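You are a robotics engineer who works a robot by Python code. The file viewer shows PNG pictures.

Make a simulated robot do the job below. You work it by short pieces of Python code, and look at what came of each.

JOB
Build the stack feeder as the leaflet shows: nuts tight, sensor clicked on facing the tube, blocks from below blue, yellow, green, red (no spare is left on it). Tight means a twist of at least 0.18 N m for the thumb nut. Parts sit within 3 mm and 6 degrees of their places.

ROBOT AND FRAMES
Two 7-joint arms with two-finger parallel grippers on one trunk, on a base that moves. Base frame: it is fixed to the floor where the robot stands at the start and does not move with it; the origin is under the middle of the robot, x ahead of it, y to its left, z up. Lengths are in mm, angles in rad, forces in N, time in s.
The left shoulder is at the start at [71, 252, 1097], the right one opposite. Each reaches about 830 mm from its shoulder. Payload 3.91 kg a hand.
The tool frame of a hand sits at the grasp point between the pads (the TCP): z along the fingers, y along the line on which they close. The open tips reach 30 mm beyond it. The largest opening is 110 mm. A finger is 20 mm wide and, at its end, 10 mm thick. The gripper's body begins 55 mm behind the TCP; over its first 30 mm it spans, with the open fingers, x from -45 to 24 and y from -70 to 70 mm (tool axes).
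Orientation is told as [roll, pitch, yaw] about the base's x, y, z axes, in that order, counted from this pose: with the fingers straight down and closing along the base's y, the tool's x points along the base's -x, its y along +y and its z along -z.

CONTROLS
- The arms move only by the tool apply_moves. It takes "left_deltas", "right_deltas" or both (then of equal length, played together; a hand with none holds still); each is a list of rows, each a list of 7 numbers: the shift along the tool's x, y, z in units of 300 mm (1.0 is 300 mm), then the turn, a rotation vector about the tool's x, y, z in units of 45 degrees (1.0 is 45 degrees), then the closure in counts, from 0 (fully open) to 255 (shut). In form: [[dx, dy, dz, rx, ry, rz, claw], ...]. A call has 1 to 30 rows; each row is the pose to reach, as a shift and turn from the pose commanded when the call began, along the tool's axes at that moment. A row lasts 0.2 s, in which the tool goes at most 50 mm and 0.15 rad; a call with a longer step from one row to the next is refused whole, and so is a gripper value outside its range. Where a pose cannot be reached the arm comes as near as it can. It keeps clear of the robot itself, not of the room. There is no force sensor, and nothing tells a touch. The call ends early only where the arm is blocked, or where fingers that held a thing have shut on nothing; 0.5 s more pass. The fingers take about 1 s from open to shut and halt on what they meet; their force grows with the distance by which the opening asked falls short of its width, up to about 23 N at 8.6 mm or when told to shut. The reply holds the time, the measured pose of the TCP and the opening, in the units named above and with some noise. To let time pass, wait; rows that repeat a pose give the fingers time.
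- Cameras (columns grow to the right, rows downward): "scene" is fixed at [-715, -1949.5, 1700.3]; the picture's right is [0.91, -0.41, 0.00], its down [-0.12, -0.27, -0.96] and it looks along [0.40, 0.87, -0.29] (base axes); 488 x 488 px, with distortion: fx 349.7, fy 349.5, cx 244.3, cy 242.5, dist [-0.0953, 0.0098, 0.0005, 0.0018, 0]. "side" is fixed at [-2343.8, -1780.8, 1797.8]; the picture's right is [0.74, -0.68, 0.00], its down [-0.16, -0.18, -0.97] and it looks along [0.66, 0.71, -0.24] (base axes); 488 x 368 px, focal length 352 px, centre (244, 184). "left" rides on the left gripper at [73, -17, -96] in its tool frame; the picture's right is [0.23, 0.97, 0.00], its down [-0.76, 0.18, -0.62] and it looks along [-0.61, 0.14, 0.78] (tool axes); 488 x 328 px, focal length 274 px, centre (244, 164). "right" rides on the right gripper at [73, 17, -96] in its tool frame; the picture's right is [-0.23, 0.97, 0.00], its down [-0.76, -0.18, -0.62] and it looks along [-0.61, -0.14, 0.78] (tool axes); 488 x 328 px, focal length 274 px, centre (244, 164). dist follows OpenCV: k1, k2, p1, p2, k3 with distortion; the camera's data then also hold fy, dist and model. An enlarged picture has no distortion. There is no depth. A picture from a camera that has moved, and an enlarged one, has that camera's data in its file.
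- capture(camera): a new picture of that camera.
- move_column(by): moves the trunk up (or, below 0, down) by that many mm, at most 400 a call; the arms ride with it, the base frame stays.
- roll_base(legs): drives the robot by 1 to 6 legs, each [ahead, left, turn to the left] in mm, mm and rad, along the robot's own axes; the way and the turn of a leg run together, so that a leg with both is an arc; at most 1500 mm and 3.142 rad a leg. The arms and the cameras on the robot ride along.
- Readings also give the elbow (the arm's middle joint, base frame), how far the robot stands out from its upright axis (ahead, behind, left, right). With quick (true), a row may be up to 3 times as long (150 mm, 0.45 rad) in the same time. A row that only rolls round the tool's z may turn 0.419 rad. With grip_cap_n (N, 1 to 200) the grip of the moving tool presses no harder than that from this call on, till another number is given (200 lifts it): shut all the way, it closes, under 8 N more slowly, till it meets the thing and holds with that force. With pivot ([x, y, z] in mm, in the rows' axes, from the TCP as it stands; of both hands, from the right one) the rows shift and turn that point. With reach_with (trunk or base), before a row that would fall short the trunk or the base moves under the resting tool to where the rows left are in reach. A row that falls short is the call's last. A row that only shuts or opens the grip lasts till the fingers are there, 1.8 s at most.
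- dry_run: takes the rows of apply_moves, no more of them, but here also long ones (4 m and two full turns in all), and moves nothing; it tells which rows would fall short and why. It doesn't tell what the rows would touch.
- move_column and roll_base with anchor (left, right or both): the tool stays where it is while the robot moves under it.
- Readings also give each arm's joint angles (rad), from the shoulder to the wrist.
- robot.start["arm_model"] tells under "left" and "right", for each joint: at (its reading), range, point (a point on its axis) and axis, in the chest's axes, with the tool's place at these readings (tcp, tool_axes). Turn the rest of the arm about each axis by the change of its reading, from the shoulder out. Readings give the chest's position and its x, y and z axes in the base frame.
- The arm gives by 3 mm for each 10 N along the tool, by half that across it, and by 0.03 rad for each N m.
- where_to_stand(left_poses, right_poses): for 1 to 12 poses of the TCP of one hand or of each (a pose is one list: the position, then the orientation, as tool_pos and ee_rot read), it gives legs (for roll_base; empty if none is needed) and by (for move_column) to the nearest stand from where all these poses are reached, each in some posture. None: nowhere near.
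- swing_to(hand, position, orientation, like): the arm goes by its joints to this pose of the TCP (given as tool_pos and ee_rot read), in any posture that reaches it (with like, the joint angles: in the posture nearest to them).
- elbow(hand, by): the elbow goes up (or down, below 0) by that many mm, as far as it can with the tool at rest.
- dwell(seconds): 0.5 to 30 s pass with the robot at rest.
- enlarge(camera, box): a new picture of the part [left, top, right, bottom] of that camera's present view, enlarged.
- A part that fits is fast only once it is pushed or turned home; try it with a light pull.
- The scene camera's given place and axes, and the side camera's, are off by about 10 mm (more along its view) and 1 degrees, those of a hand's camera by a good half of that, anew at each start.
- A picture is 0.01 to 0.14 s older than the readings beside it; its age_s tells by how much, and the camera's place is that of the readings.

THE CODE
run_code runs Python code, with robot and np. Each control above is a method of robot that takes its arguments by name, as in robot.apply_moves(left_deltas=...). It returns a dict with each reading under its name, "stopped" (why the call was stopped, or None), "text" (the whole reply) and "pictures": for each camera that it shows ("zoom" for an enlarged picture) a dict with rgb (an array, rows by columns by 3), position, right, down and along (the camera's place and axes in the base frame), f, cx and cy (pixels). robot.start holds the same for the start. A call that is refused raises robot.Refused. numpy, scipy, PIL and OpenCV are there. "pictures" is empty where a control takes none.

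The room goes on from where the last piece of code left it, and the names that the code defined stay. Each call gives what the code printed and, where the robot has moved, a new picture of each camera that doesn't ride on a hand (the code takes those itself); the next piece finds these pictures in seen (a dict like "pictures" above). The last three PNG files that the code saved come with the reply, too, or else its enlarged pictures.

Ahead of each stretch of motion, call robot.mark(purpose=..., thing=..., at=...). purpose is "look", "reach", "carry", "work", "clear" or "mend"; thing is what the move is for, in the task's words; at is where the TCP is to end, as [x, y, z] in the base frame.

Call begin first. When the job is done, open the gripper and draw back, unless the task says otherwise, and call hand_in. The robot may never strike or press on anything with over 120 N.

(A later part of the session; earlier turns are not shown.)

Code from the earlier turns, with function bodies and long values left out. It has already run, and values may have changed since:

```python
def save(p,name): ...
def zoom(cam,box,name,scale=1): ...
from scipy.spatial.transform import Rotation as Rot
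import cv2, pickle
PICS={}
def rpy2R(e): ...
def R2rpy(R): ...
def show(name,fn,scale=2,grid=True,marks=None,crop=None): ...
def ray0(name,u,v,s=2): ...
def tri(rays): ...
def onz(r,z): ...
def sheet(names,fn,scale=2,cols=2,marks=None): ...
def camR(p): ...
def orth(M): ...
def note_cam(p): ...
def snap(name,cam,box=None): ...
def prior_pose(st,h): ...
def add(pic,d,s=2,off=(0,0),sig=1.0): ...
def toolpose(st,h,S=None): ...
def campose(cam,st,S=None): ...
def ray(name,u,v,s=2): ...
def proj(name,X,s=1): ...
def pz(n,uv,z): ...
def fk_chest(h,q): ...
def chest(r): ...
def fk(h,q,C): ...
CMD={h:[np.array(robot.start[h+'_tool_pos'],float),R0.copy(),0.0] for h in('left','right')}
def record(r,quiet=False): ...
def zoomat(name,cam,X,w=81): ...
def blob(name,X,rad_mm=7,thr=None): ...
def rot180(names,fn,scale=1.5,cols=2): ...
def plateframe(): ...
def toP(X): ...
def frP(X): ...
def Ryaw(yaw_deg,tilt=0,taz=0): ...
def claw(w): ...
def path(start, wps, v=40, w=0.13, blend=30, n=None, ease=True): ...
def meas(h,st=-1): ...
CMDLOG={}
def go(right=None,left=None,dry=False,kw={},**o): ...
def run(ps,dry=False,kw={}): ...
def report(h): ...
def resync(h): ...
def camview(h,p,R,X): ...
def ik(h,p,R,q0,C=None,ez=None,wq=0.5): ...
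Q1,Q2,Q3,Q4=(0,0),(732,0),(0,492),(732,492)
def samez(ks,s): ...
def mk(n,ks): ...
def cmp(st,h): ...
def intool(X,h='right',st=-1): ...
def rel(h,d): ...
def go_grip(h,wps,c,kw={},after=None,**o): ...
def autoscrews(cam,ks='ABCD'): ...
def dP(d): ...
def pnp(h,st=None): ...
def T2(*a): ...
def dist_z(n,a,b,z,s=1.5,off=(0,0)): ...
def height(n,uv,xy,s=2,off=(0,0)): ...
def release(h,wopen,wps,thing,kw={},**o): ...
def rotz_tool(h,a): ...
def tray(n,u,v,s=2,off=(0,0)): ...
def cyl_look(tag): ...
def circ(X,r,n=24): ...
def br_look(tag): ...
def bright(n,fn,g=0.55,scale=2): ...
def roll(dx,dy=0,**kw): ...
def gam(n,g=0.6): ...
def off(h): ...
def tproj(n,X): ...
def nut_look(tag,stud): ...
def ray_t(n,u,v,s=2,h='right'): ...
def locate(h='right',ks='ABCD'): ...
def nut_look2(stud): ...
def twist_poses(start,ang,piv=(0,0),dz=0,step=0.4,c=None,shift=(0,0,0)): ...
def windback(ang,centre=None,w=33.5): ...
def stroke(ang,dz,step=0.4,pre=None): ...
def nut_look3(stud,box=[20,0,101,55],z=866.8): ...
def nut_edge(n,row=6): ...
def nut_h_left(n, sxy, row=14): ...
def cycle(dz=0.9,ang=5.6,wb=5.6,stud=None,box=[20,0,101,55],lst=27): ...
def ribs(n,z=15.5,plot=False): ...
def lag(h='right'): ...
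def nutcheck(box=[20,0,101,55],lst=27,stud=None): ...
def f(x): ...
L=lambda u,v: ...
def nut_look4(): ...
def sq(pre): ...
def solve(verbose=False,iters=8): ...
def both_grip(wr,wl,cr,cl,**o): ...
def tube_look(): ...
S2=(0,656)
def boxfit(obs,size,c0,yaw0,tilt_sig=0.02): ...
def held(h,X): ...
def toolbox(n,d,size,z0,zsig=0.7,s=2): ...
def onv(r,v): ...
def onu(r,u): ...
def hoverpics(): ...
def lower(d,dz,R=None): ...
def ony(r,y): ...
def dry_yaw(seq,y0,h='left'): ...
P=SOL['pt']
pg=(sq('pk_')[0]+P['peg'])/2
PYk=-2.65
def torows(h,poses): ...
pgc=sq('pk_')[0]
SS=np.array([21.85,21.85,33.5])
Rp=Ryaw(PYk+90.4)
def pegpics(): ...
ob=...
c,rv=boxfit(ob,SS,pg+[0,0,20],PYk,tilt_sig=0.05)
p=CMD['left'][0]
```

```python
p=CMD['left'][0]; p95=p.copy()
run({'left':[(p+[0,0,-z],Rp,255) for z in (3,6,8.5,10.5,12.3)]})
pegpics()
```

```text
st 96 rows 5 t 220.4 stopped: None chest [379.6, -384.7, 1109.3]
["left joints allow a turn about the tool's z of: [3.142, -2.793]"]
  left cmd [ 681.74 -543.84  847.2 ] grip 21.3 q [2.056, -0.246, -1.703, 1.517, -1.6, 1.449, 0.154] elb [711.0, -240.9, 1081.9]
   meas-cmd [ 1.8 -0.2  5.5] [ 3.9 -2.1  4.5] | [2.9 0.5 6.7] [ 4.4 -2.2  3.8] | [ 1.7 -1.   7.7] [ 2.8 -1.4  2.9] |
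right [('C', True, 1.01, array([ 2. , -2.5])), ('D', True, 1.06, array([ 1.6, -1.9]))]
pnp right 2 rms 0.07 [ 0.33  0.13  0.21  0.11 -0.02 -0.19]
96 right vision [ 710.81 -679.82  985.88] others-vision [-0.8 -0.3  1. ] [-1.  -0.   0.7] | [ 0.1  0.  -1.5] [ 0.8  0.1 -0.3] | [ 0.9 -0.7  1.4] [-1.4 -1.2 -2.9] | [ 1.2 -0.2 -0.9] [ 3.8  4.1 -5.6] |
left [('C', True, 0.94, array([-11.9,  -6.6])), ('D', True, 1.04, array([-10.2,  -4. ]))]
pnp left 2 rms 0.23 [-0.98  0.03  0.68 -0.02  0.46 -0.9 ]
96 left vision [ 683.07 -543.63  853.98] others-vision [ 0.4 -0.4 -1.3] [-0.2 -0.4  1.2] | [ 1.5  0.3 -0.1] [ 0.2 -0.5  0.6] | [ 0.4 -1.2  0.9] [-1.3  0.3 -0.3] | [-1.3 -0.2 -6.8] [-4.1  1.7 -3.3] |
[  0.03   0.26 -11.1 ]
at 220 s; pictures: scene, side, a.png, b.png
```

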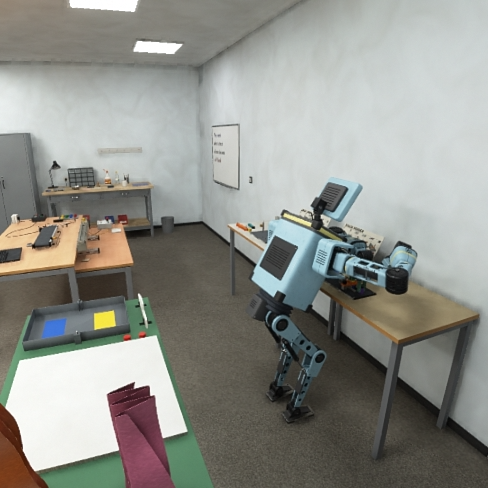

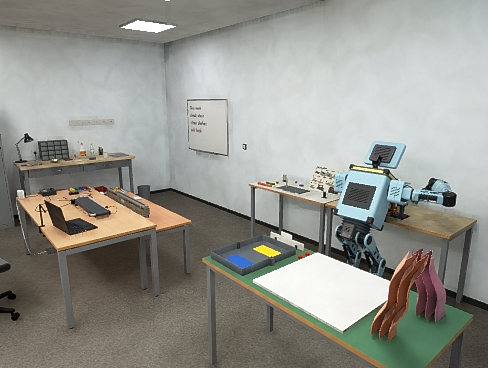

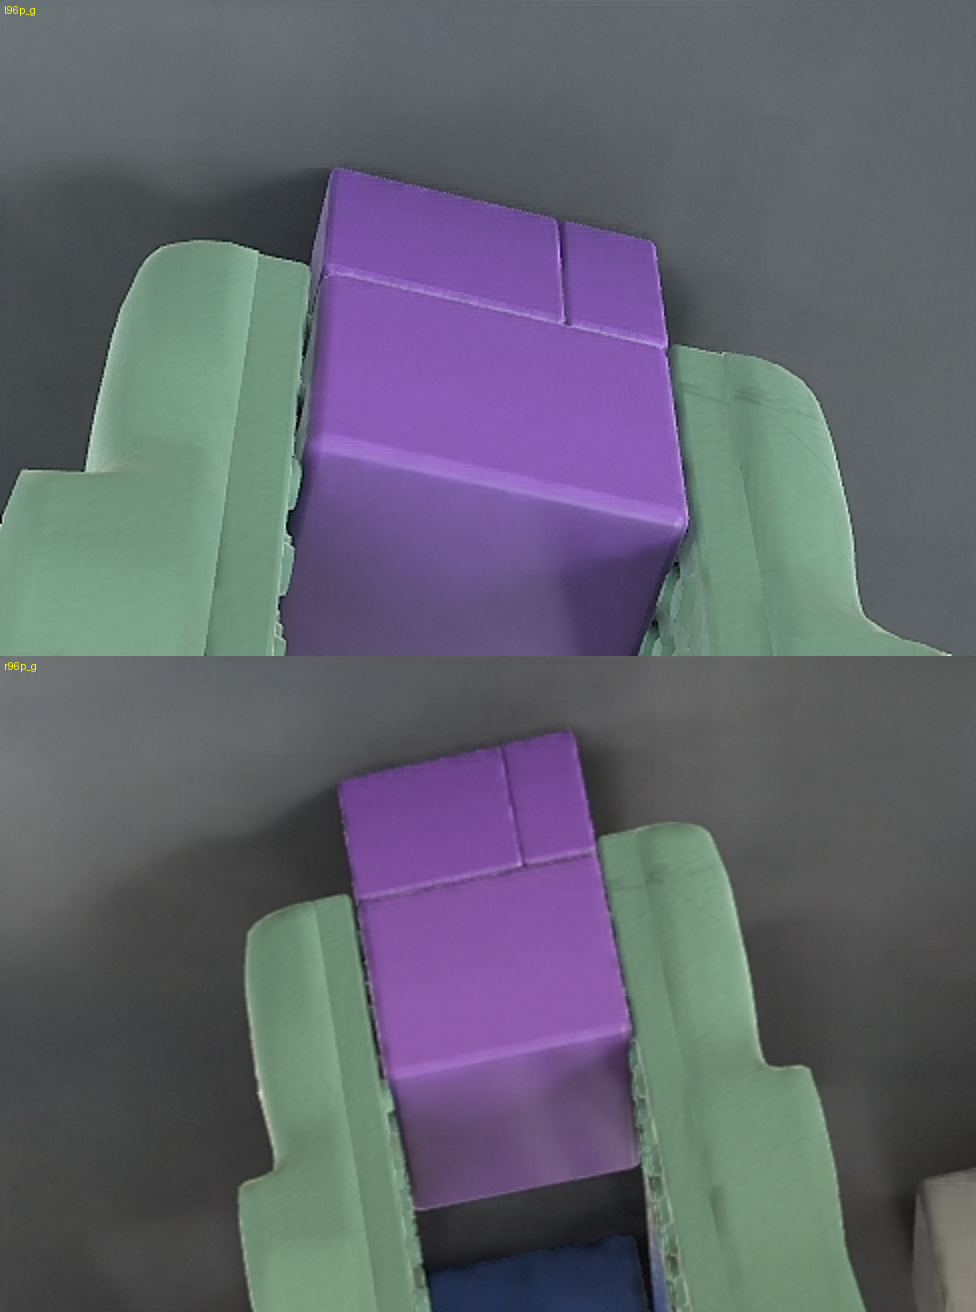

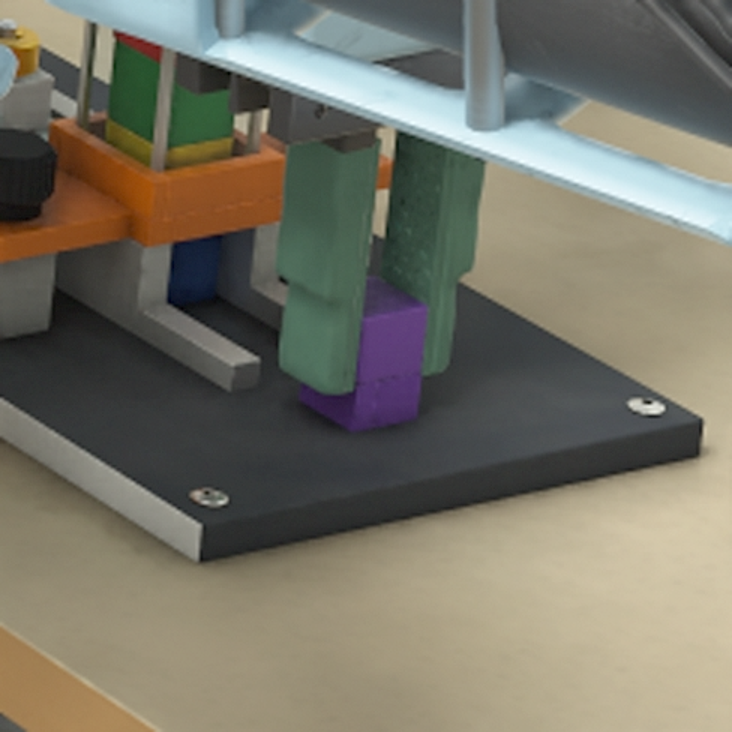

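```python
ob=[('l96p',2,np.array(Q1),{(1,-1,-1):(333,166),(-1,-1,-1):(654,241),(1,-1,1):(307,440),(-1,-1,1):(689,522)}),
    ('r96p',2,np.array(S2),{(1,-1,-1):(337,781),(-1,-1,-1):(573,729),(1,-1,1):(387,1079),(-1,-1,1):(632,1028)})]
c,rv=boxfit(ob,SS,pg+[0,0,5],PYk,tilt_sig=0.05); print('pressed: bottom',toP(c+Rot.from_rotvec(rv).apply([0,0,-SS[2]/2])))
def purple(n):
    a=PICS[n]['rgb'].astype(float); mk_=(a[...,2]>1.35*a[...,1])&(a[...,0]>1.15*a[...,1])&(a[...,2]>40)
    nl,lab,stt,cen=cv2.connectedComponentsWithStats(mk_.astype(np.uint8)); i=1+np.argmax(stt[1:,4]); 
    ys,xs=np.nonzero(mk_); return onv(ray(n,xs.mean(),ys.mean(),1),toP(pgc)[1]),mk_.sum()
p=CMD['left'][0]
run({'left':[(np.array([p[0],p[1],z]),Rp,255) for z in (850.5,853.3,854.6,855.5)]})
pegpics()
for s_ in (95,96,97): print(s_,purple(f'r{s_}p'),purple(f's{s_}p'))
```

```text
boxfit rms 0.52 rot [-16.3  -0.4  -0.7]
pressed: bottom [ -0.08 -84.7  811.54]
st 97 rows 4 t 221.3 stopped: None chest [380.3, -385.1, 1109.1]
["left joints allow a turn about the tool's z of: [3.142, -2.793]"]
  left cmd [ 681.74 -543.84  855.5 ] grip 21.3 q [2.058, -0.244, -1.703, 1.52, -1.6, 1.45, 0.157] elb [711.0, -240.9, 1081.9]
   meas-cmd [ 1.8 -0.3 -2.8] [ 3.9 -2.1  4.5] | [ 2.9  0.5 -1.5] [ 5.3 -2.4  4. ] | [ 2.5 -0.5 -0.5] [ 4.2 -2.4  4.9] |
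right [('C', True, 1.03, array([-2. ,  5.7])), ('D', True, 1.04, array([1.1, 5.7]))]
pnp right 2 rms 0.26 [-0.2  -0.89 -0.28 -0.37  0.39 -0.19]
97 right vision [ 711.19 -679.63  985.48] others-vision [1.  0.5 1.2] [-0.5  0.   0.6] | [-0.6  1.2 -0.7] [ 1.2 -0.8 -0.2] | [ 0.8 -1.5  1.1] [-1.9  0.9 -2.5] | [ 0.8 -0.4 -0.5] [ 4.3  4.2 -5.6] |
left [('C', True, 0.95, array([-12.1,  -6.7])), ('D', True, 1.04, array([-10.3,  -4.2]))]
pnp left 2 rms 0.21 [-1.    0.04  0.68 -0.02  0.44 -0.84]
97 left vision [ 683.06 -543.68  854.01] others-vision [ 0.4 -0.4 -1.3] [-0.7 -0.3  1.1] | [ 1.6  0.3 -0.1] [ 0.7 -0.6  0.6] | [ 1.2 -0.7  0.9] [-0.4 -0.5  1.5] | [-1.3 -0.2  1.5] [-4.6  1.8 -3.4] |
[  0.03   0.23 -11.06]
95 (array([ -0.54, -85.05, 833.77]), np.int64(27183)) (array([  7.23, -85.05, 830.24]), np.int64(4333))
96 (array([ -0.39, -85.05, 827.88]), np.int64(26863)) (array([  8.09, -85.05, 825.  ]), np.int64(4036))
97 (array([ -0.35, -85.05, 827.87]), np.int64(26860)) (array([  8.14, -85.05, 825.02]), np.int64(4020))
at 221 s; pictures: scene, side, a.png, b.png
```

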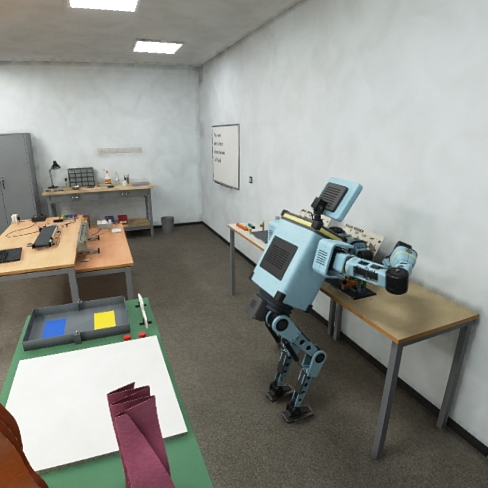

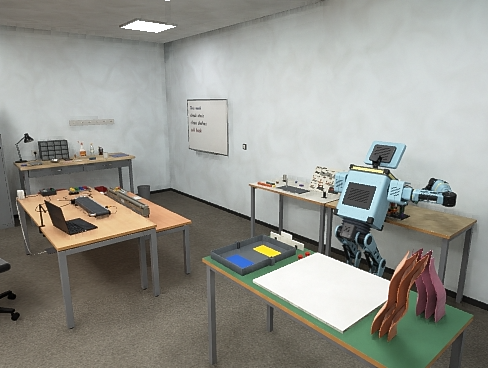

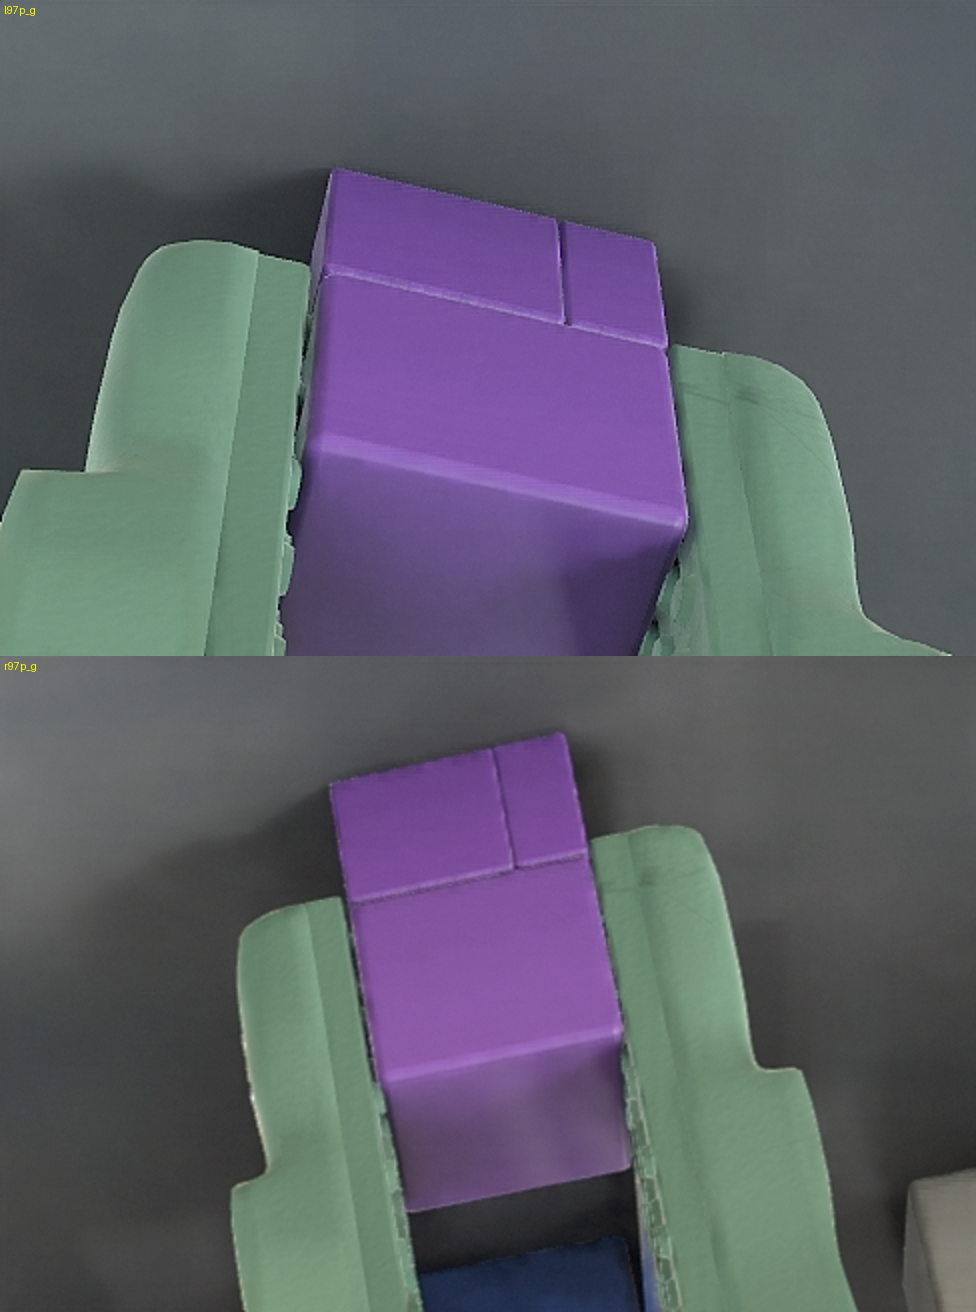

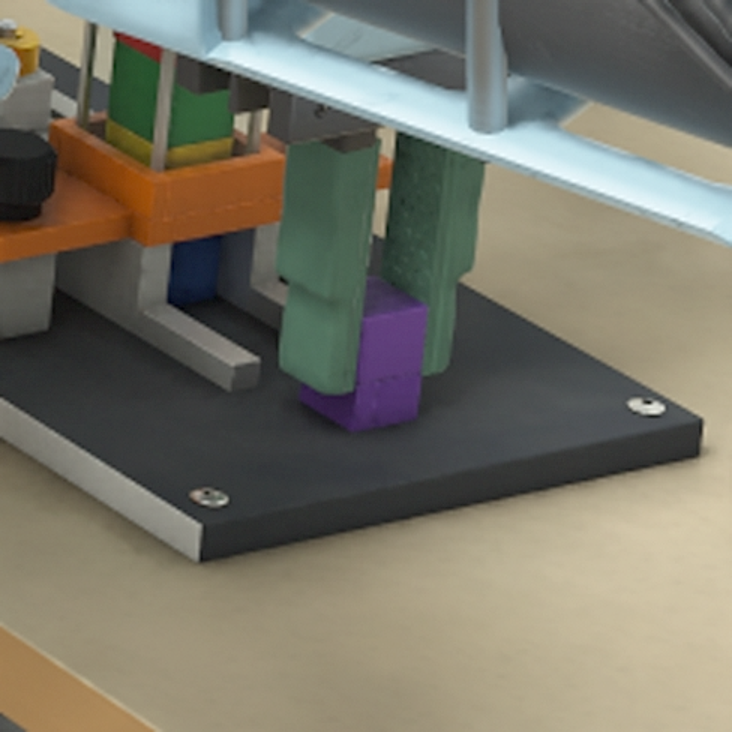

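```python
run({'left':[(np.array([p[0],p[1],856.8]),Rp,255)]})
pegpics()
for s_ in (97,98): print(s_,purple(f'r{s_}p'),purple(f's{s_}p'))
```

```text
st 98 rows 1 t 221.8 stopped: None chest [380.0, -384.9, 1109.2]
["left joints allow a turn about the tool's z of: [3.142, -2.793]"]
  left cmd [ 681.74 -543.84  856.8 ] grip 21.3 q [2.063, -0.246, -1.698, 1.52, -1.597, 1.454, 0.157] elb [709.9, -241.3, 1083.2]
   meas-cmd [ 2.1 -0.4  2.1] [ 3.8 -4.1  4.5] | [1.1 1.  0.7] [ 5.6 -5.6  2.9] | [ 2.1 -1.2  1.5] [ 3.5 -4.4  3.5] |
right [('C', True, 1.01, array([-0. ,  6.2])), ('D', True, 1.05, array([2.8, 6.2]))]
pnp right 2 rms 0.26 [ 0.06 -0.97 -0.38 -0.42  0.28 -0.26]
98 right vision [ 711.25 -679.42  985.73] others-vision [0.7 0.6 1.4] [-0.3  0.5  0.6] | [-0.9  1.3 -0.6] [ 1.2 -1.  -0.1] | [ 0.5 -1.5  1.1] [-2.   1.  -2.3] | [ 0.7 -0.6 -0.7] [ 4.5  4.6 -5.6] |
left [('C', True, 0.97, array([ 1. , 11.5])), ('D', True, 1.06, array([-12. ,  11.8]))]
pnp left 2 rms 0.17 [-0.35 -0.53 -1.78  0.04  0.18 -0.54]
98 left vision [ 682.95 -544.02  856.43] others-vision [ 0.9 -0.2  2.5] [-0.9  0.5  1.3] | [-0.1  1.2  1.1] [ 0.8 -0.9 -0.2] | [ 0.9 -1.   1.9] [-1.2  0.2  0.4] | [-1.2  0.2  0.4] [-4.8  4.7 -3.1] |
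[ 0.05 -0.11 -8.64]
97 (array([ -0.35, -85.05, 827.87]), np.int64(26860)) (array([  8.14, -85.05, 825.02]), np.int64(4020))
98 (array([ -0.32, -85.05, 829.6 ]), np.int64(26929)) (array([  7.87, -85.05, 826.83]), np.int64(4164))
at 222 s; pictures: scene, side, a.png, b.png
```

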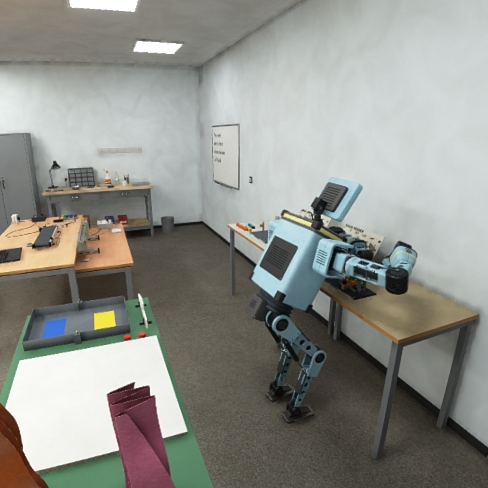

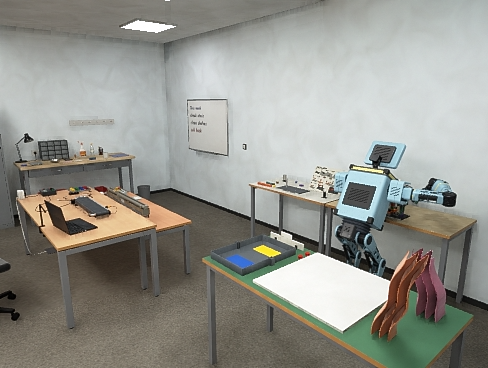

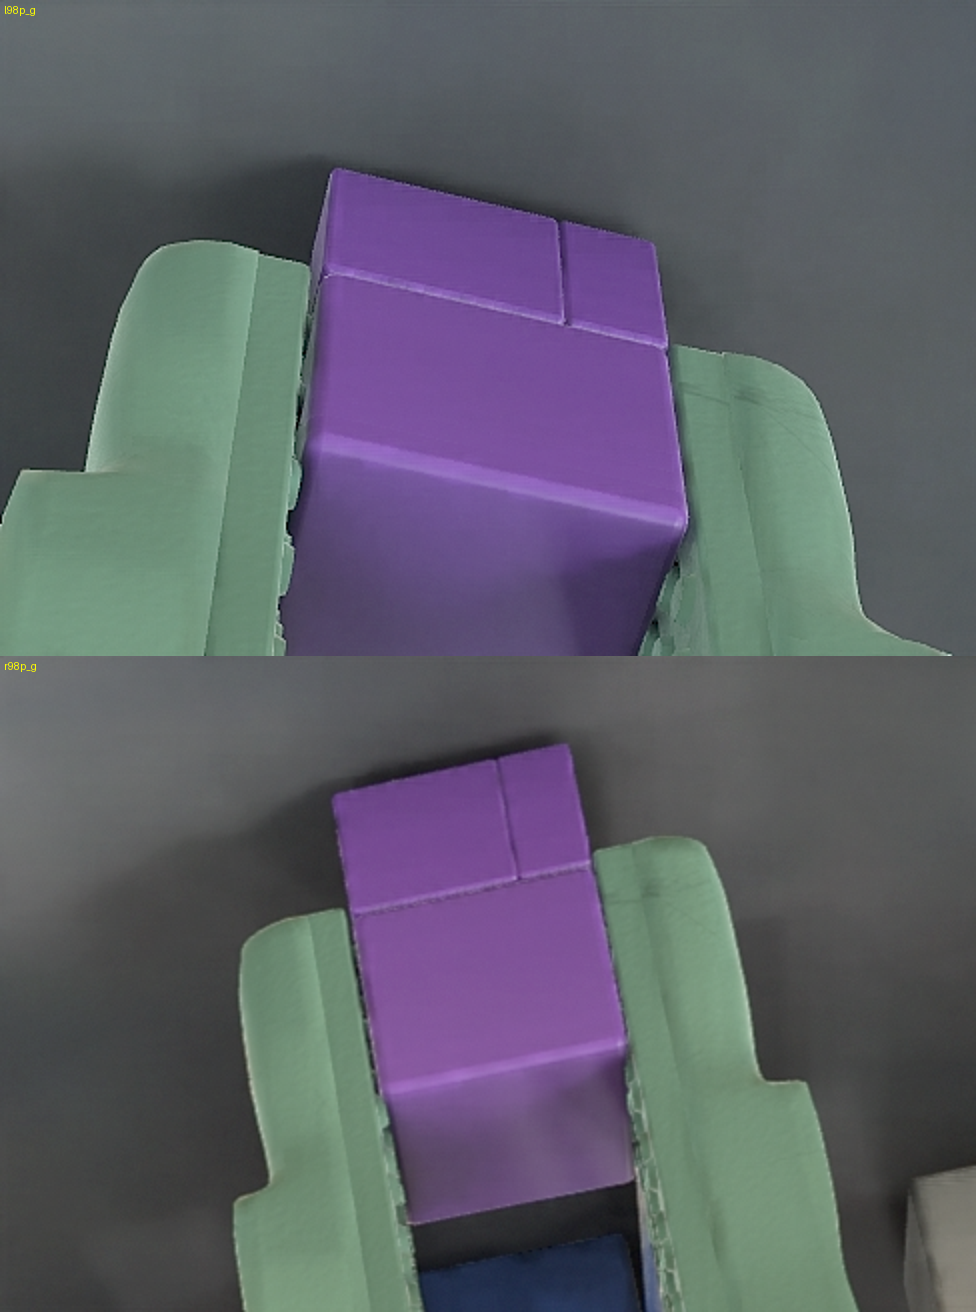

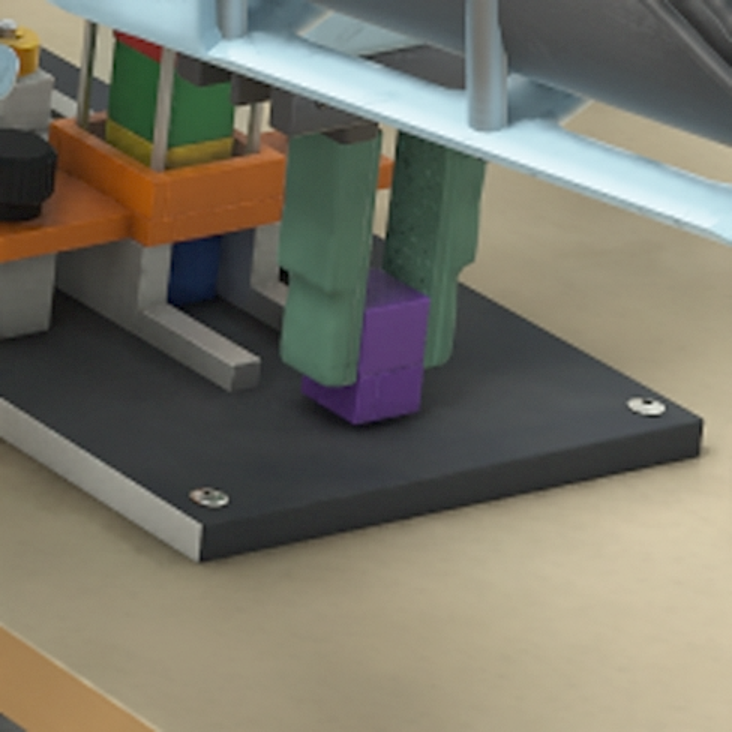

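```python
robot.mark(purpose='work',thing='sensor',at=[float(p[0]),float(p[1]),853.5])
run({'left':[(np.array([p[0],p[1],z]),Rp,255) for z in (861,867,872)]})
pegpics()
for s_ in (94,95,96,97,98,99): print(s_,CMDLOG[s_]['left'][0][2],toolpose(s_,'left')[0],purple(f'r{s_}p')[0],purple(f's{s_}p')[0])
```

```text
st 99 rows 3 t 222.7 stopped: None chest [380.1, -385.1, 1109.2]
["left joints allow a turn about the tool's z of: [3.142, -2.793]"]
  left cmd [ 681.74 -543.84  872.  ] grip 21.3 q [2.087, -0.239, -1.669, 1.532, -1.574, 1.475, 0.159] elb [712.6, -239.1, 1095.4]
   meas-cmd [1.  0.9 2.5] [-0.2 -4.   2.5] | [1.4 1.1 2.7] [ 2.7 -4.6  3.3] | [ 1.8 -0.6  2.7] [ 0.9 -1.8  3.5] |
right [('C', True, 1.03, array([-1.3,  5.2])), ('D', True, 1.04, array([1.3, 5.3]))]
pnp right 2 rms 0.23 [-0.12 -0.79 -0.3  -0.35  0.32 -0.18]
99 right vision [ 711.07 -679.49  985.47] others-vision [0.9 0.5 1.2] [-0.5  0.1  0.6] | [-0.7  1.1 -0.6] [ 1.2 -0.8 -0.2] | [ 0.8 -1.7  1.3] [-1.9  0.8 -2.4] | [ 0.9 -0.5 -0.5] [ 4.3  4.3 -5.6] |
left [('C', True, 0.98, array([-1.9,  9.7])), ('D', True, 1.05, array([-8.9, 10.2]))]
pnp left 2 rms 0.12 [-0.38 -0.65 -1.29 -0.01  0.1  -0.22]
99 left vision [ 682.55 -543.49  873.33] others-vision [0.1 0.6 1.2] [-1.4  0.2 -0.2] | [0.6 0.7 1.4] [ 1.5 -0.4  0.7] | [ 1.  -0.9  1.4] [-0.4  2.4  0.9] | [-0.8 -0.4 -1.3] [-1.3  4.2 -2.7] |
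[-0.38  0.27  8.25]
94 865.4981831722433 [ 683.12 -543.87  866.34] [  0.08 -85.05 839.91] [  7.73 -85.05 836.06]
95 859.4981831722433 [ 682.81 -543.84  859.97] [ -0.54 -85.05 833.77] [  7.23 -85.05 830.24]
96 847.1981831722434 [ 683.07 -543.63  853.98] [ -0.39 -85.05 827.88] [  8.09 -85.05 825.  ]
97 855.5 [ 683.06 -543.68  854.01] [ -0.35 -85.05 827.87] [  8.14 -85.05 825.02]
98 856.8 [ 682.95 -544.02  856.43] [ -0.32 -85.05 829.6 ] [  7.87 -85.05 826.83]
99 872.0 [ 682.55 -543.49  873.33] [ -1.   -85.05 844.53] [  6.38 -85.05 843.38]
at 223 s; pictures: scene, side, a.png, b.png
```

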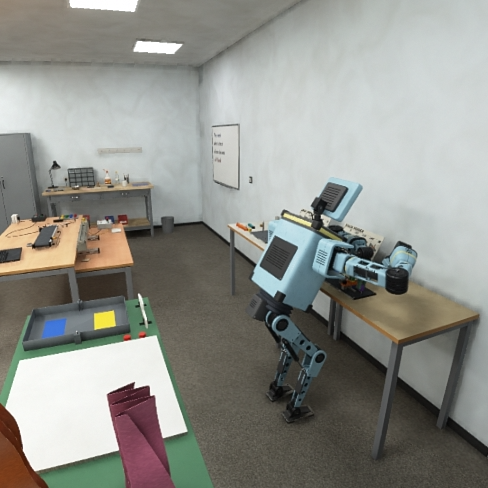

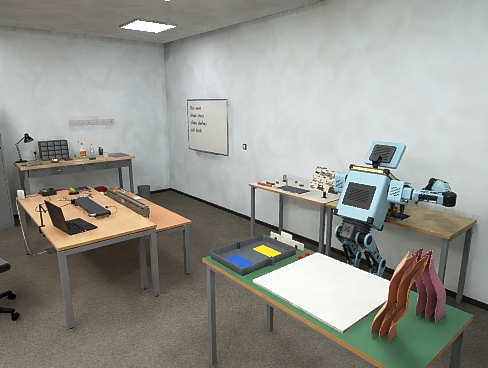

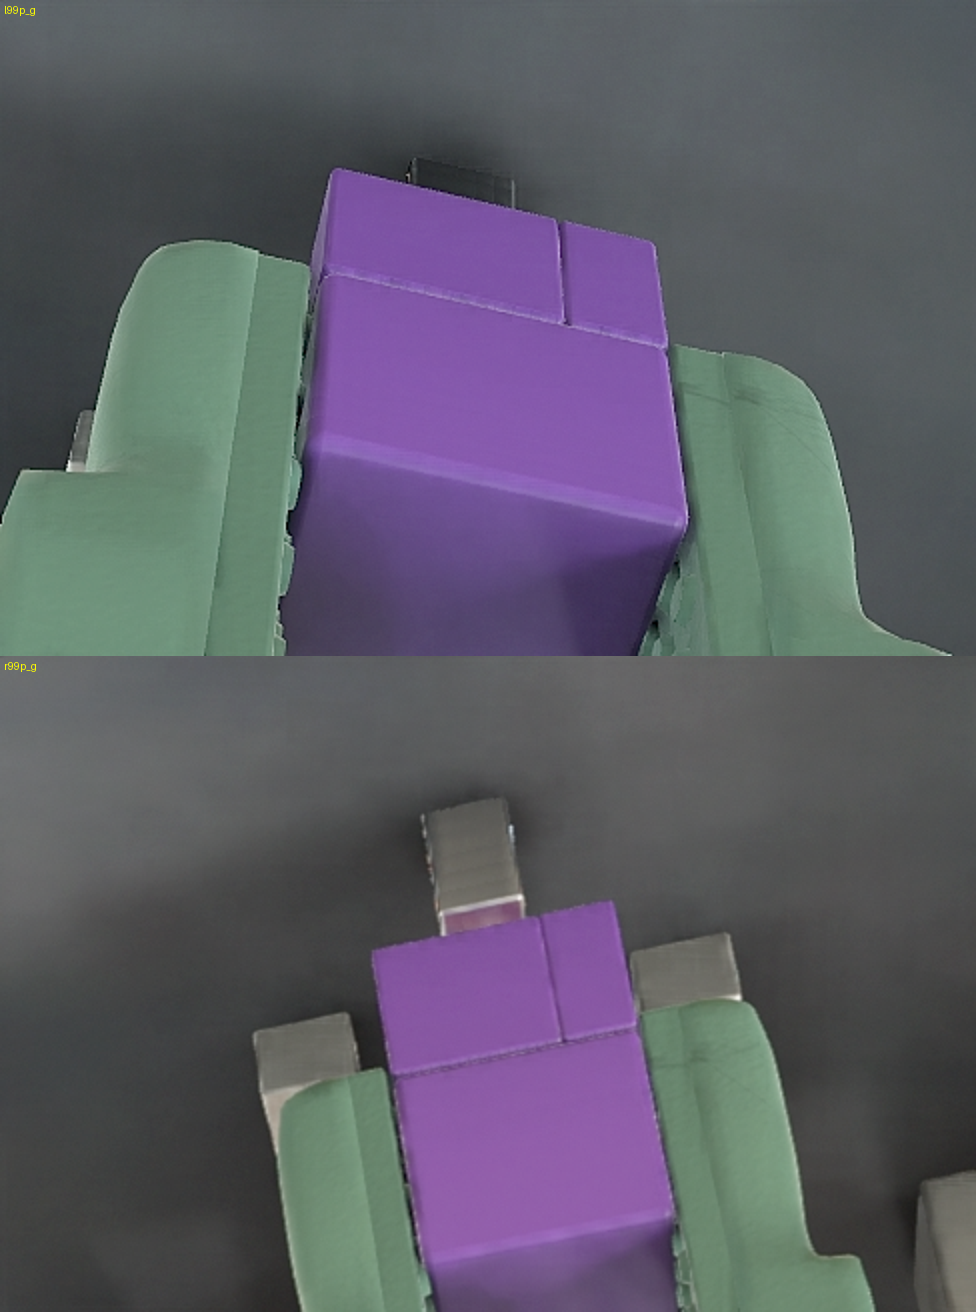

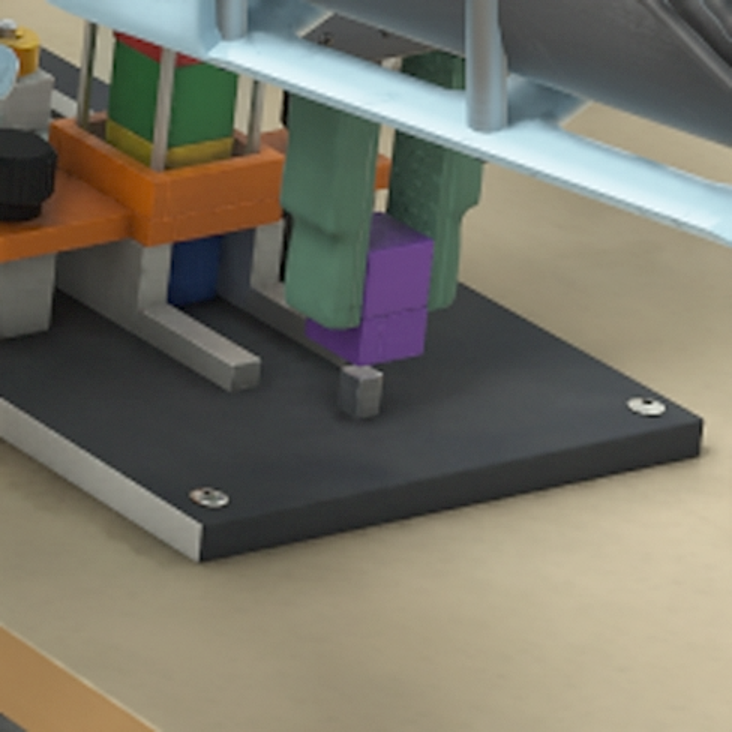

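```python
q=np.array([p[0],p[1],0])+dP([0.15,-0.1,0])
run({'left':[(q+[0,0,z],Rp,255) for z in (868.5,865.5,863,860)]})
pegpics()
```

```text
st 100 rows 4 t 223.8 stopped: None chest [380.2, -385.1, 1109.1]
["left joints allow a turn about the tool's z of: [3.142, -2.793]"]
  left cmd [ 681.89 -543.94  860.  ] grip 21.3 q [2.066, -0.244, -1.691, 1.522, -1.593, 1.459, 0.157] elb [708.1, -242.1, 1085.9]
   meas-cmd [ 2.4 -0.7  1.2] [ 3.8 -4.1  4.5] | [ 2.8 -0.3  1.5] [ 5.3 -5.3  3. ] | [ 2.1 -1.1  1.3] [ 2.7 -2.4  4.2] |
right [('C', True, 1.03, array([-2.4,  5.4])), ('D', True, 1.04, array([0.7, 5.3]))]
pnp right 2 rms 0.23 [-0.26 -0.85 -0.21 -0.35  0.36 -0.12]
100 right vision [ 711.03 -679.5   985.55] others-vision [1.1 0.5 1.2] [-0.4  0.1  0.5] | [-0.6  1.2 -0.7] [ 1.1 -0.8 -0.2] | [ 0.9 -1.6  1.1] [-1.9  0.8 -2.4] | [ 1.  -0.5 -0.5] [ 4.3  4.2 -5.7] |
left [('C', True, 0.91, array([-12.1,  -9.5])), ('D', True, 1.05, array([-15. ,  -8.2]))]
pnp left 2 rms 0.25 [-1.32  0.39  0.48  0.03  0.51 -0.99]
100 left vision [ 683.17 -544.02  861.84] others-vision [ 1.1 -0.6 -0.6] [-0.8  0.1  1.7] | [ 1.5 -0.2 -0.3] [ 0.7 -1.1  0.2] | [ 0.8 -1.  -0.5] [-1.9  1.9  1.5] | [-1.3  0.1 -1.8] [-4.6  4.2 -2.7] |
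[ 0.25 -0.1  -3.23]
at 224 s; pictures: scene, side, a.png, b.png
```

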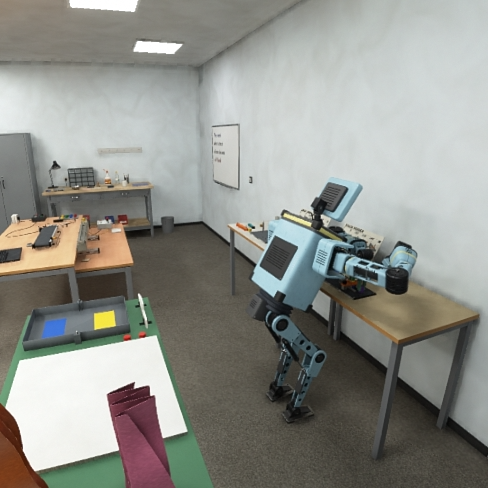

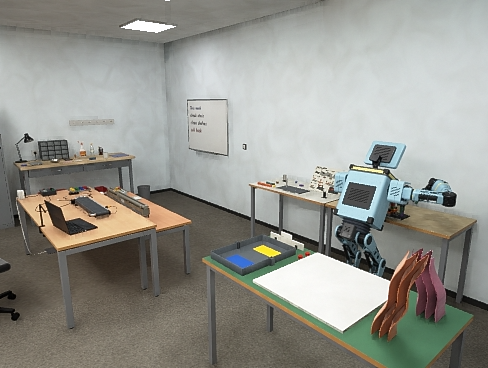

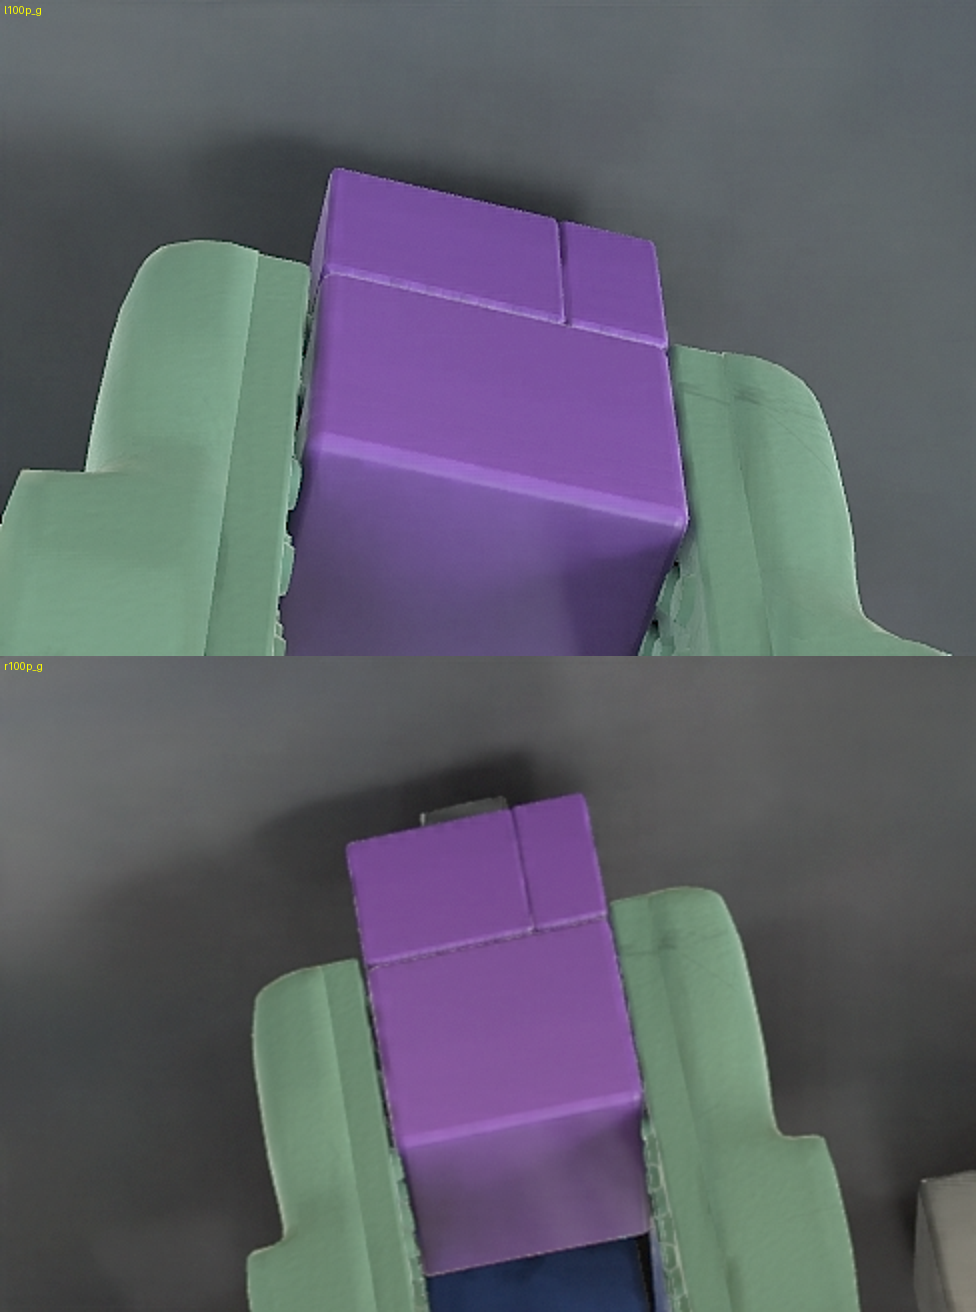

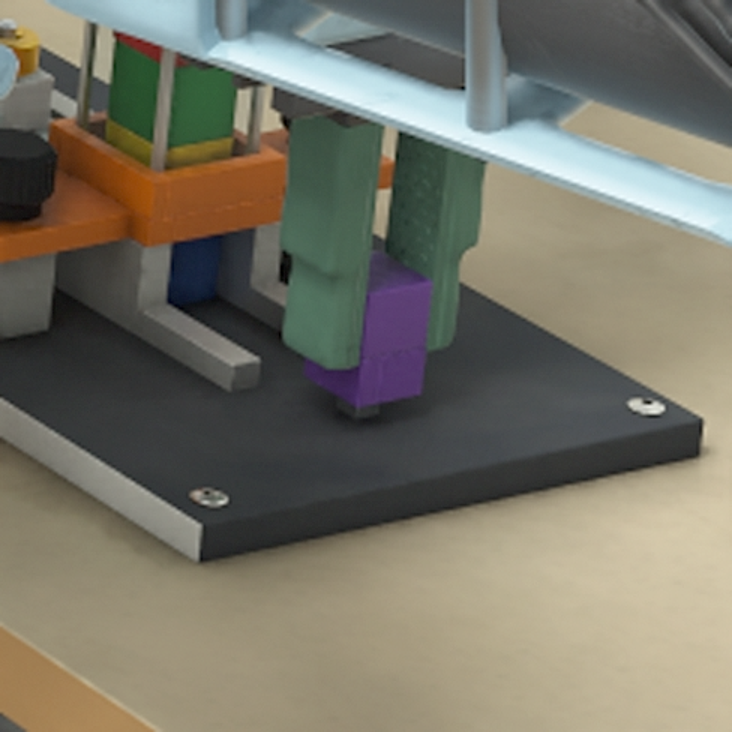

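```python
q=q+dP([-0.15,0,0])
run({'left':[(q+[0,0,z],Rp,255) for z in (856.5,853,849.5,846.5,844)]})
pegpics()
run({'left':[(q+[0,0,z],Rp,255) for z in (848.5,852,853.7,854.6)]})
pegpics()
for s_ in (96,97,98,101,102): print(s_,CMDLOG[s_]['left'][0][2],toolpose(s_,'left')[0],purple(f'r{s_}p')[0],purple(f's{s_}p')[0])
```

```text
st 101 rows 5 t 225.0 stopped: None chest [380.2, -382.8, 1108.9]
["left joints allow a turn about the tool's z of: [3.142, -2.793]"]
  left cmd [ 681.74 -543.94  844.  ] grip 21.3 q [2.056, -0.244, -1.702, 1.518, -1.604, 1.449, 0.155] elb [710.9, -241.7, 1081.9]
   meas-cmd [1.4 0.4 9.4] [-0.1 -4.   4.5] | [2.1 1.1 9.9] [ 2.  -5.3  3.6] | [ 3.6  1.2 10.9] [ 1.  -5.2  4.5] |
right [('C', True, 1.05, array([ 2.1, -3.2])), ('D', True, 1.06, array([ 0.9, -2.1]))]
pnp right 2 rms 0.11 [ 0.31  0.33  0.13  0.16  0.05 -0.26]
101 right vision [ 710.5  -679.34  985.88] others-vision [ 1.3 -1.   0.8] [-0.5  0.4  0.7] | [-1.9  0.3 -1.1] [ 0.2 -0.5 -0.2] | [1.7 0.7 0.8] [-1.  -0.  -2.9] | [ 1.5 -0.7 -0.9] [ 4.3  4.6 -5.5] |
left [('C', True, 0.88, array([-10.2,  -0.2])), ('D', True, 1.04, array([-5.3,  3.6]))]
pnp left 2 rms 0.18 [-0.6  -0.45  0.5  -0.06  0.35 -0.71]
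101 left vision [ 682.86 -543.63  854.13] others-vision [ 0.2  0.1 -0.7] [-1.   0.3  1.2] | [ 1.   0.8 -0.3] [ 1.1 -1.   0.2] | [2.4 0.9 0.8] [ 0.1 -0.9  1.2] | [ -1.1  -0.3 -10.1] [-0.8  4.3 -3.3] |
[ -0.07   0.12 -10.94]
st 102 rows 4 t 225.9 stopped: None chest [380.2, -384.0, 1108.0]
["left joints allow a turn about the tool's z of: [3.142, -2.793]"]
  left cmd [ 681.74 -543.94  854.6 ] grip 21.3 q [2.056, -0.244, -1.702, 1.52, -1.602, 1.449, 0.157] elb [710.9, -241.7, 1081.9]
   meas-cmd [ 1.5  0.4 -1.2] [ 1.9 -4.1  4.5] | [ 2.1  1.  -0.7] [ 3.  -4.4  3.1] | [ 2.3  0.2 -0.9] [ 1.6 -1.9  4.8] |
right [('C', True, 1.02, array([4.1, 2.1])), ('D', True, 1.04, array([5.4, 1.4]))]
pnp right 2 rms 0.15 [ 0.66 -0.59 -0.01 -0.23 -0.29 -0.1 ]
102 right vision [ 710.99 -679.54  985.61] others-vision [0.3 0.4 0.1] [-0.9 -0.3  1.3] | [-1.6  0.7 -0.1] [ 1.4  0.8 -1.1] | [ 0.9 -0.5 -0.1] [-2.5  0.6 -1.6] | [ 1.  -0.5 -0.6] [ 3.9  3.9 -4.9] |
left [('C', True, 0.93, array([-8.5, -0. ])), ('D', True, 1.04, array([-5.3,  3.3]))]
pnp left 2 rms 0.17 [-0.53 -0.38  0.33 -0.04  0.33 -0.69]
102 left vision [ 683.01 -543.6   853.96] others-vision [ 0.2  0.1 -0.6] [-0.5 -0.1  1.4] | [ 0.9  0.7 -0.1] [ 0.6 -0.5 -0. ] | [ 1.  -0.2 -0.3] [-0.8  2.   1.7] | [-1.3 -0.3  0.6] [-2.4  3.9 -3.1] |
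[  0.06   0.22 -11.11]
96 847.1981831722434 [ 683.07 -543.63  853.98] [ -0.39 -85.05 827.88] [  8.09 -85.05 825.  ]
97 855.5 [ 683.06 -543.68  854.01] [ -0.35 -85.05 827.87] [  8.14 -85.05 825.02]
98 856.8 [ 682.95 -544.02  856.43] [ -0.32 -85.05 829.6 ] [  7.87 -85.05 826.83]
101 844.0 [ 682.86 -543.63  854.13] [ -0.28 -85.05 827.86] [  8.12 -85.05 825.02]
102 854.6 [ 683.01 -543.6   853.96] [ -0.32 -85.05 827.88] [  8.31 -85.05 825.06]
at 226 s; pictures: scene, side, a.png, b.png
```

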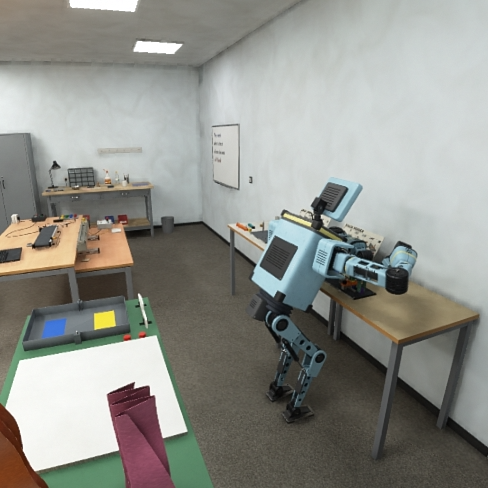

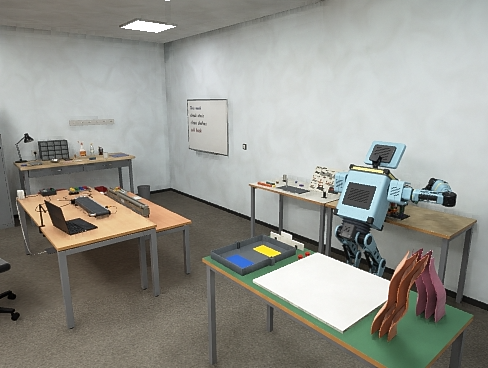

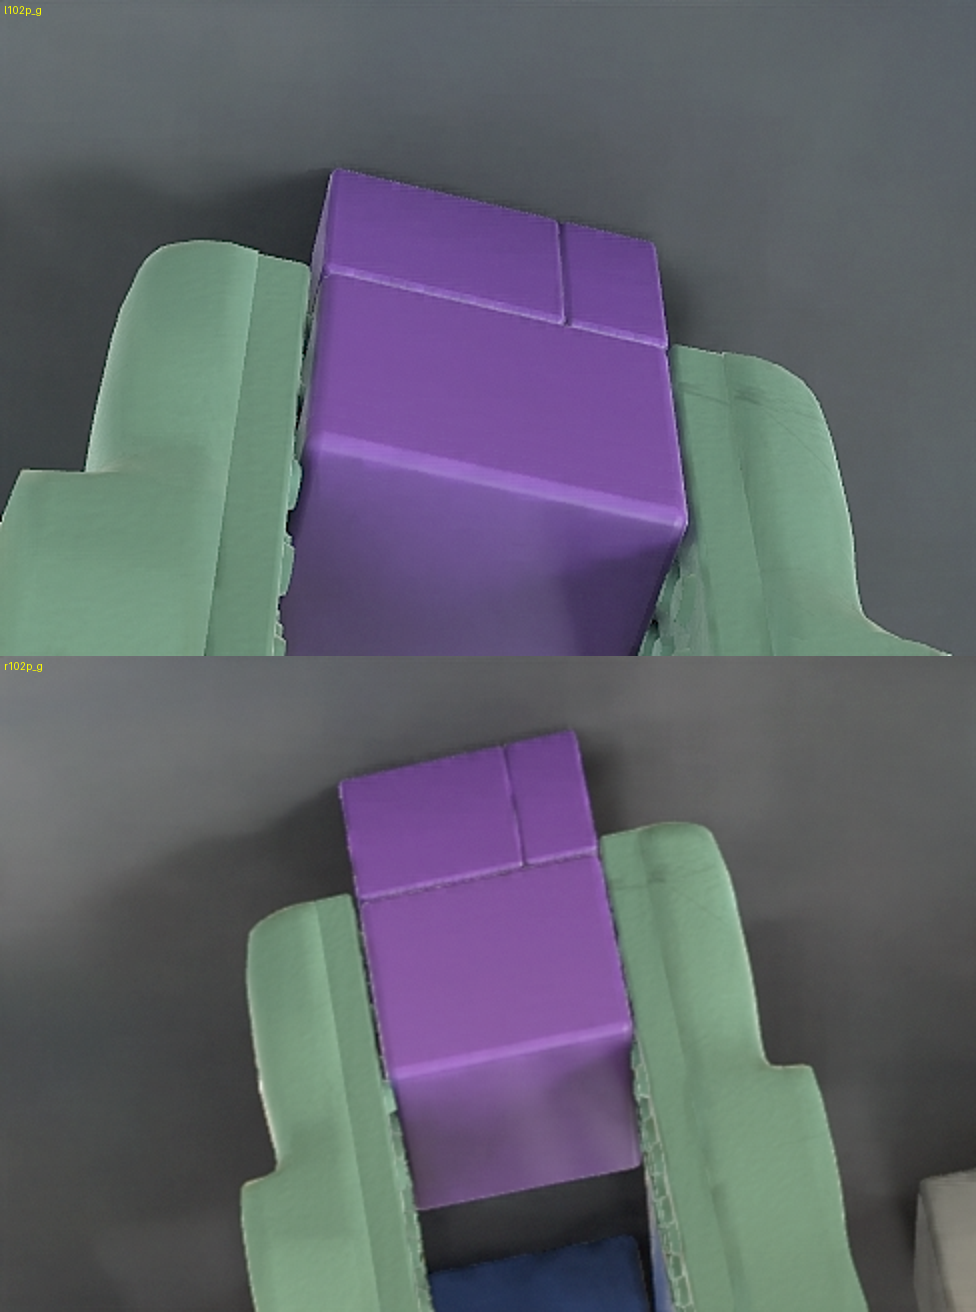

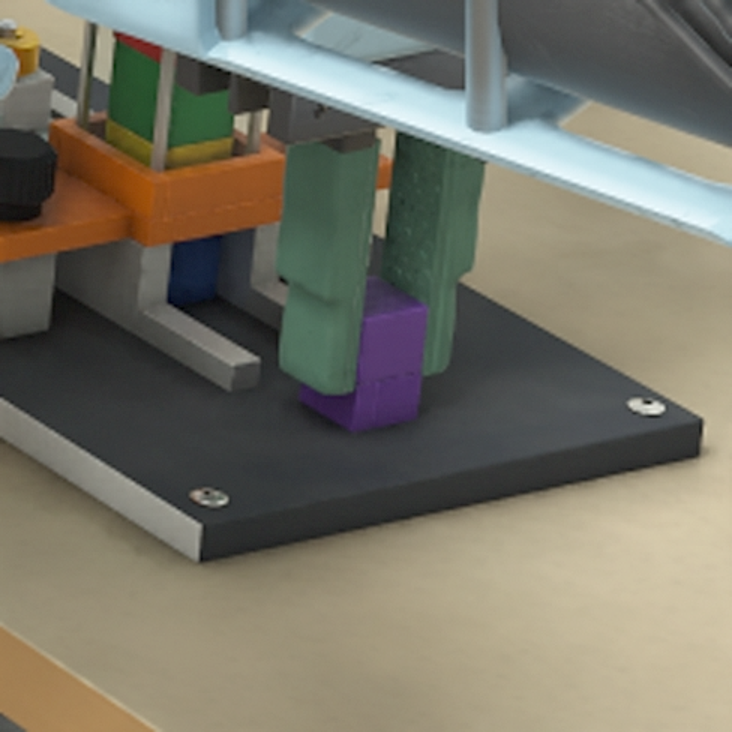

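```python
run({'left':[(q+[0,0,z],Rp,255) for z in (854.0,853.6,853.6,854.0,855.5,858,861)]},kw={'grip_cap_n':1})
pegpics()
for s_ in (102,103): print(s_,CMDLOG[s_]['left'][0][2],toolpose(s_,'left')[0],purple(f'r{s_}p')[0],purple(f's{s_}p')[0])
```

```text
st 103 rows 7 t 227.6 stopped: None chest [380.4, -384.3, 1108.2]
["left joints allow a turn about the tool's z of: [3.142, -2.793]"]
  left cmd [ 681.74 -543.94  861.  ] grip 21.9 q [2.07, -0.244, -1.688, 1.525, -1.592, 1.461, 0.159] elb [712.7, -241.7, 1086.5]
   meas-cmd [ 1.3 -0.8  1.1] [ 3.8 -6.2  0.5] | [1.  1.  2.6] [ 4.7 -5.  -0.4] | [ 2.1 -0.5  1.5] [ 2.  -4.6  3.3] |
right [('C', True, 0.99, array([4.4, 2. ])), ('D', True, 1.04, array([5.9, 1.2]))]
pnp right 2 rms 0.18 [ 0.71 -0.64  0.04 -0.23 -0.34 -0.08]
103 right vision [ 711.24 -679.89  985.53] others-vision [0.3 0.5 0.1] [-1.  -0.3  1.3] | [-1.7  0.8 -0.2] [ 1.5  1.  -1.1] | [ 0.9 -0.5  0.1] [-2.4  0.6 -1.7] | [ 0.8 -0.1 -0.5] [ 3.8  3.8 -4.9] |
left [('C', True, 0.94, array([-1.7,  6.8])), ('D', True, 1.05, array([-8.9,  6.3]))]
pnp left 2 rms 0.09 [-0.41 -0.35 -1.02  0.02  0.06 -0.08]
103 left vision [ 682.48 -544.17  861.81] others-vision [ 0.5 -0.5  0.3] [-0.5 -0.7  0.5] | [0.3 1.2 1.8] [ 0.4  0.5 -0.3] | [ 1.4 -0.2  0.7] [-2.2  0.9  3.4] | [-0.7  0.2 -0.8] [-4.2  5.5  0. ] |
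[-0.38 -0.3  -3.26]
102 854.6 [ 683.01 -543.6   853.96] [ -0.32 -85.05 827.88] [  8.31 -85.05 825.06]
103 861.0 [ 682.48 -544.17  861.81] [ -0.81 -85.05 833.69] [  6.12 -85.05 829.63]
at 228 s; pictures: scene, side, a.png, b.png
```

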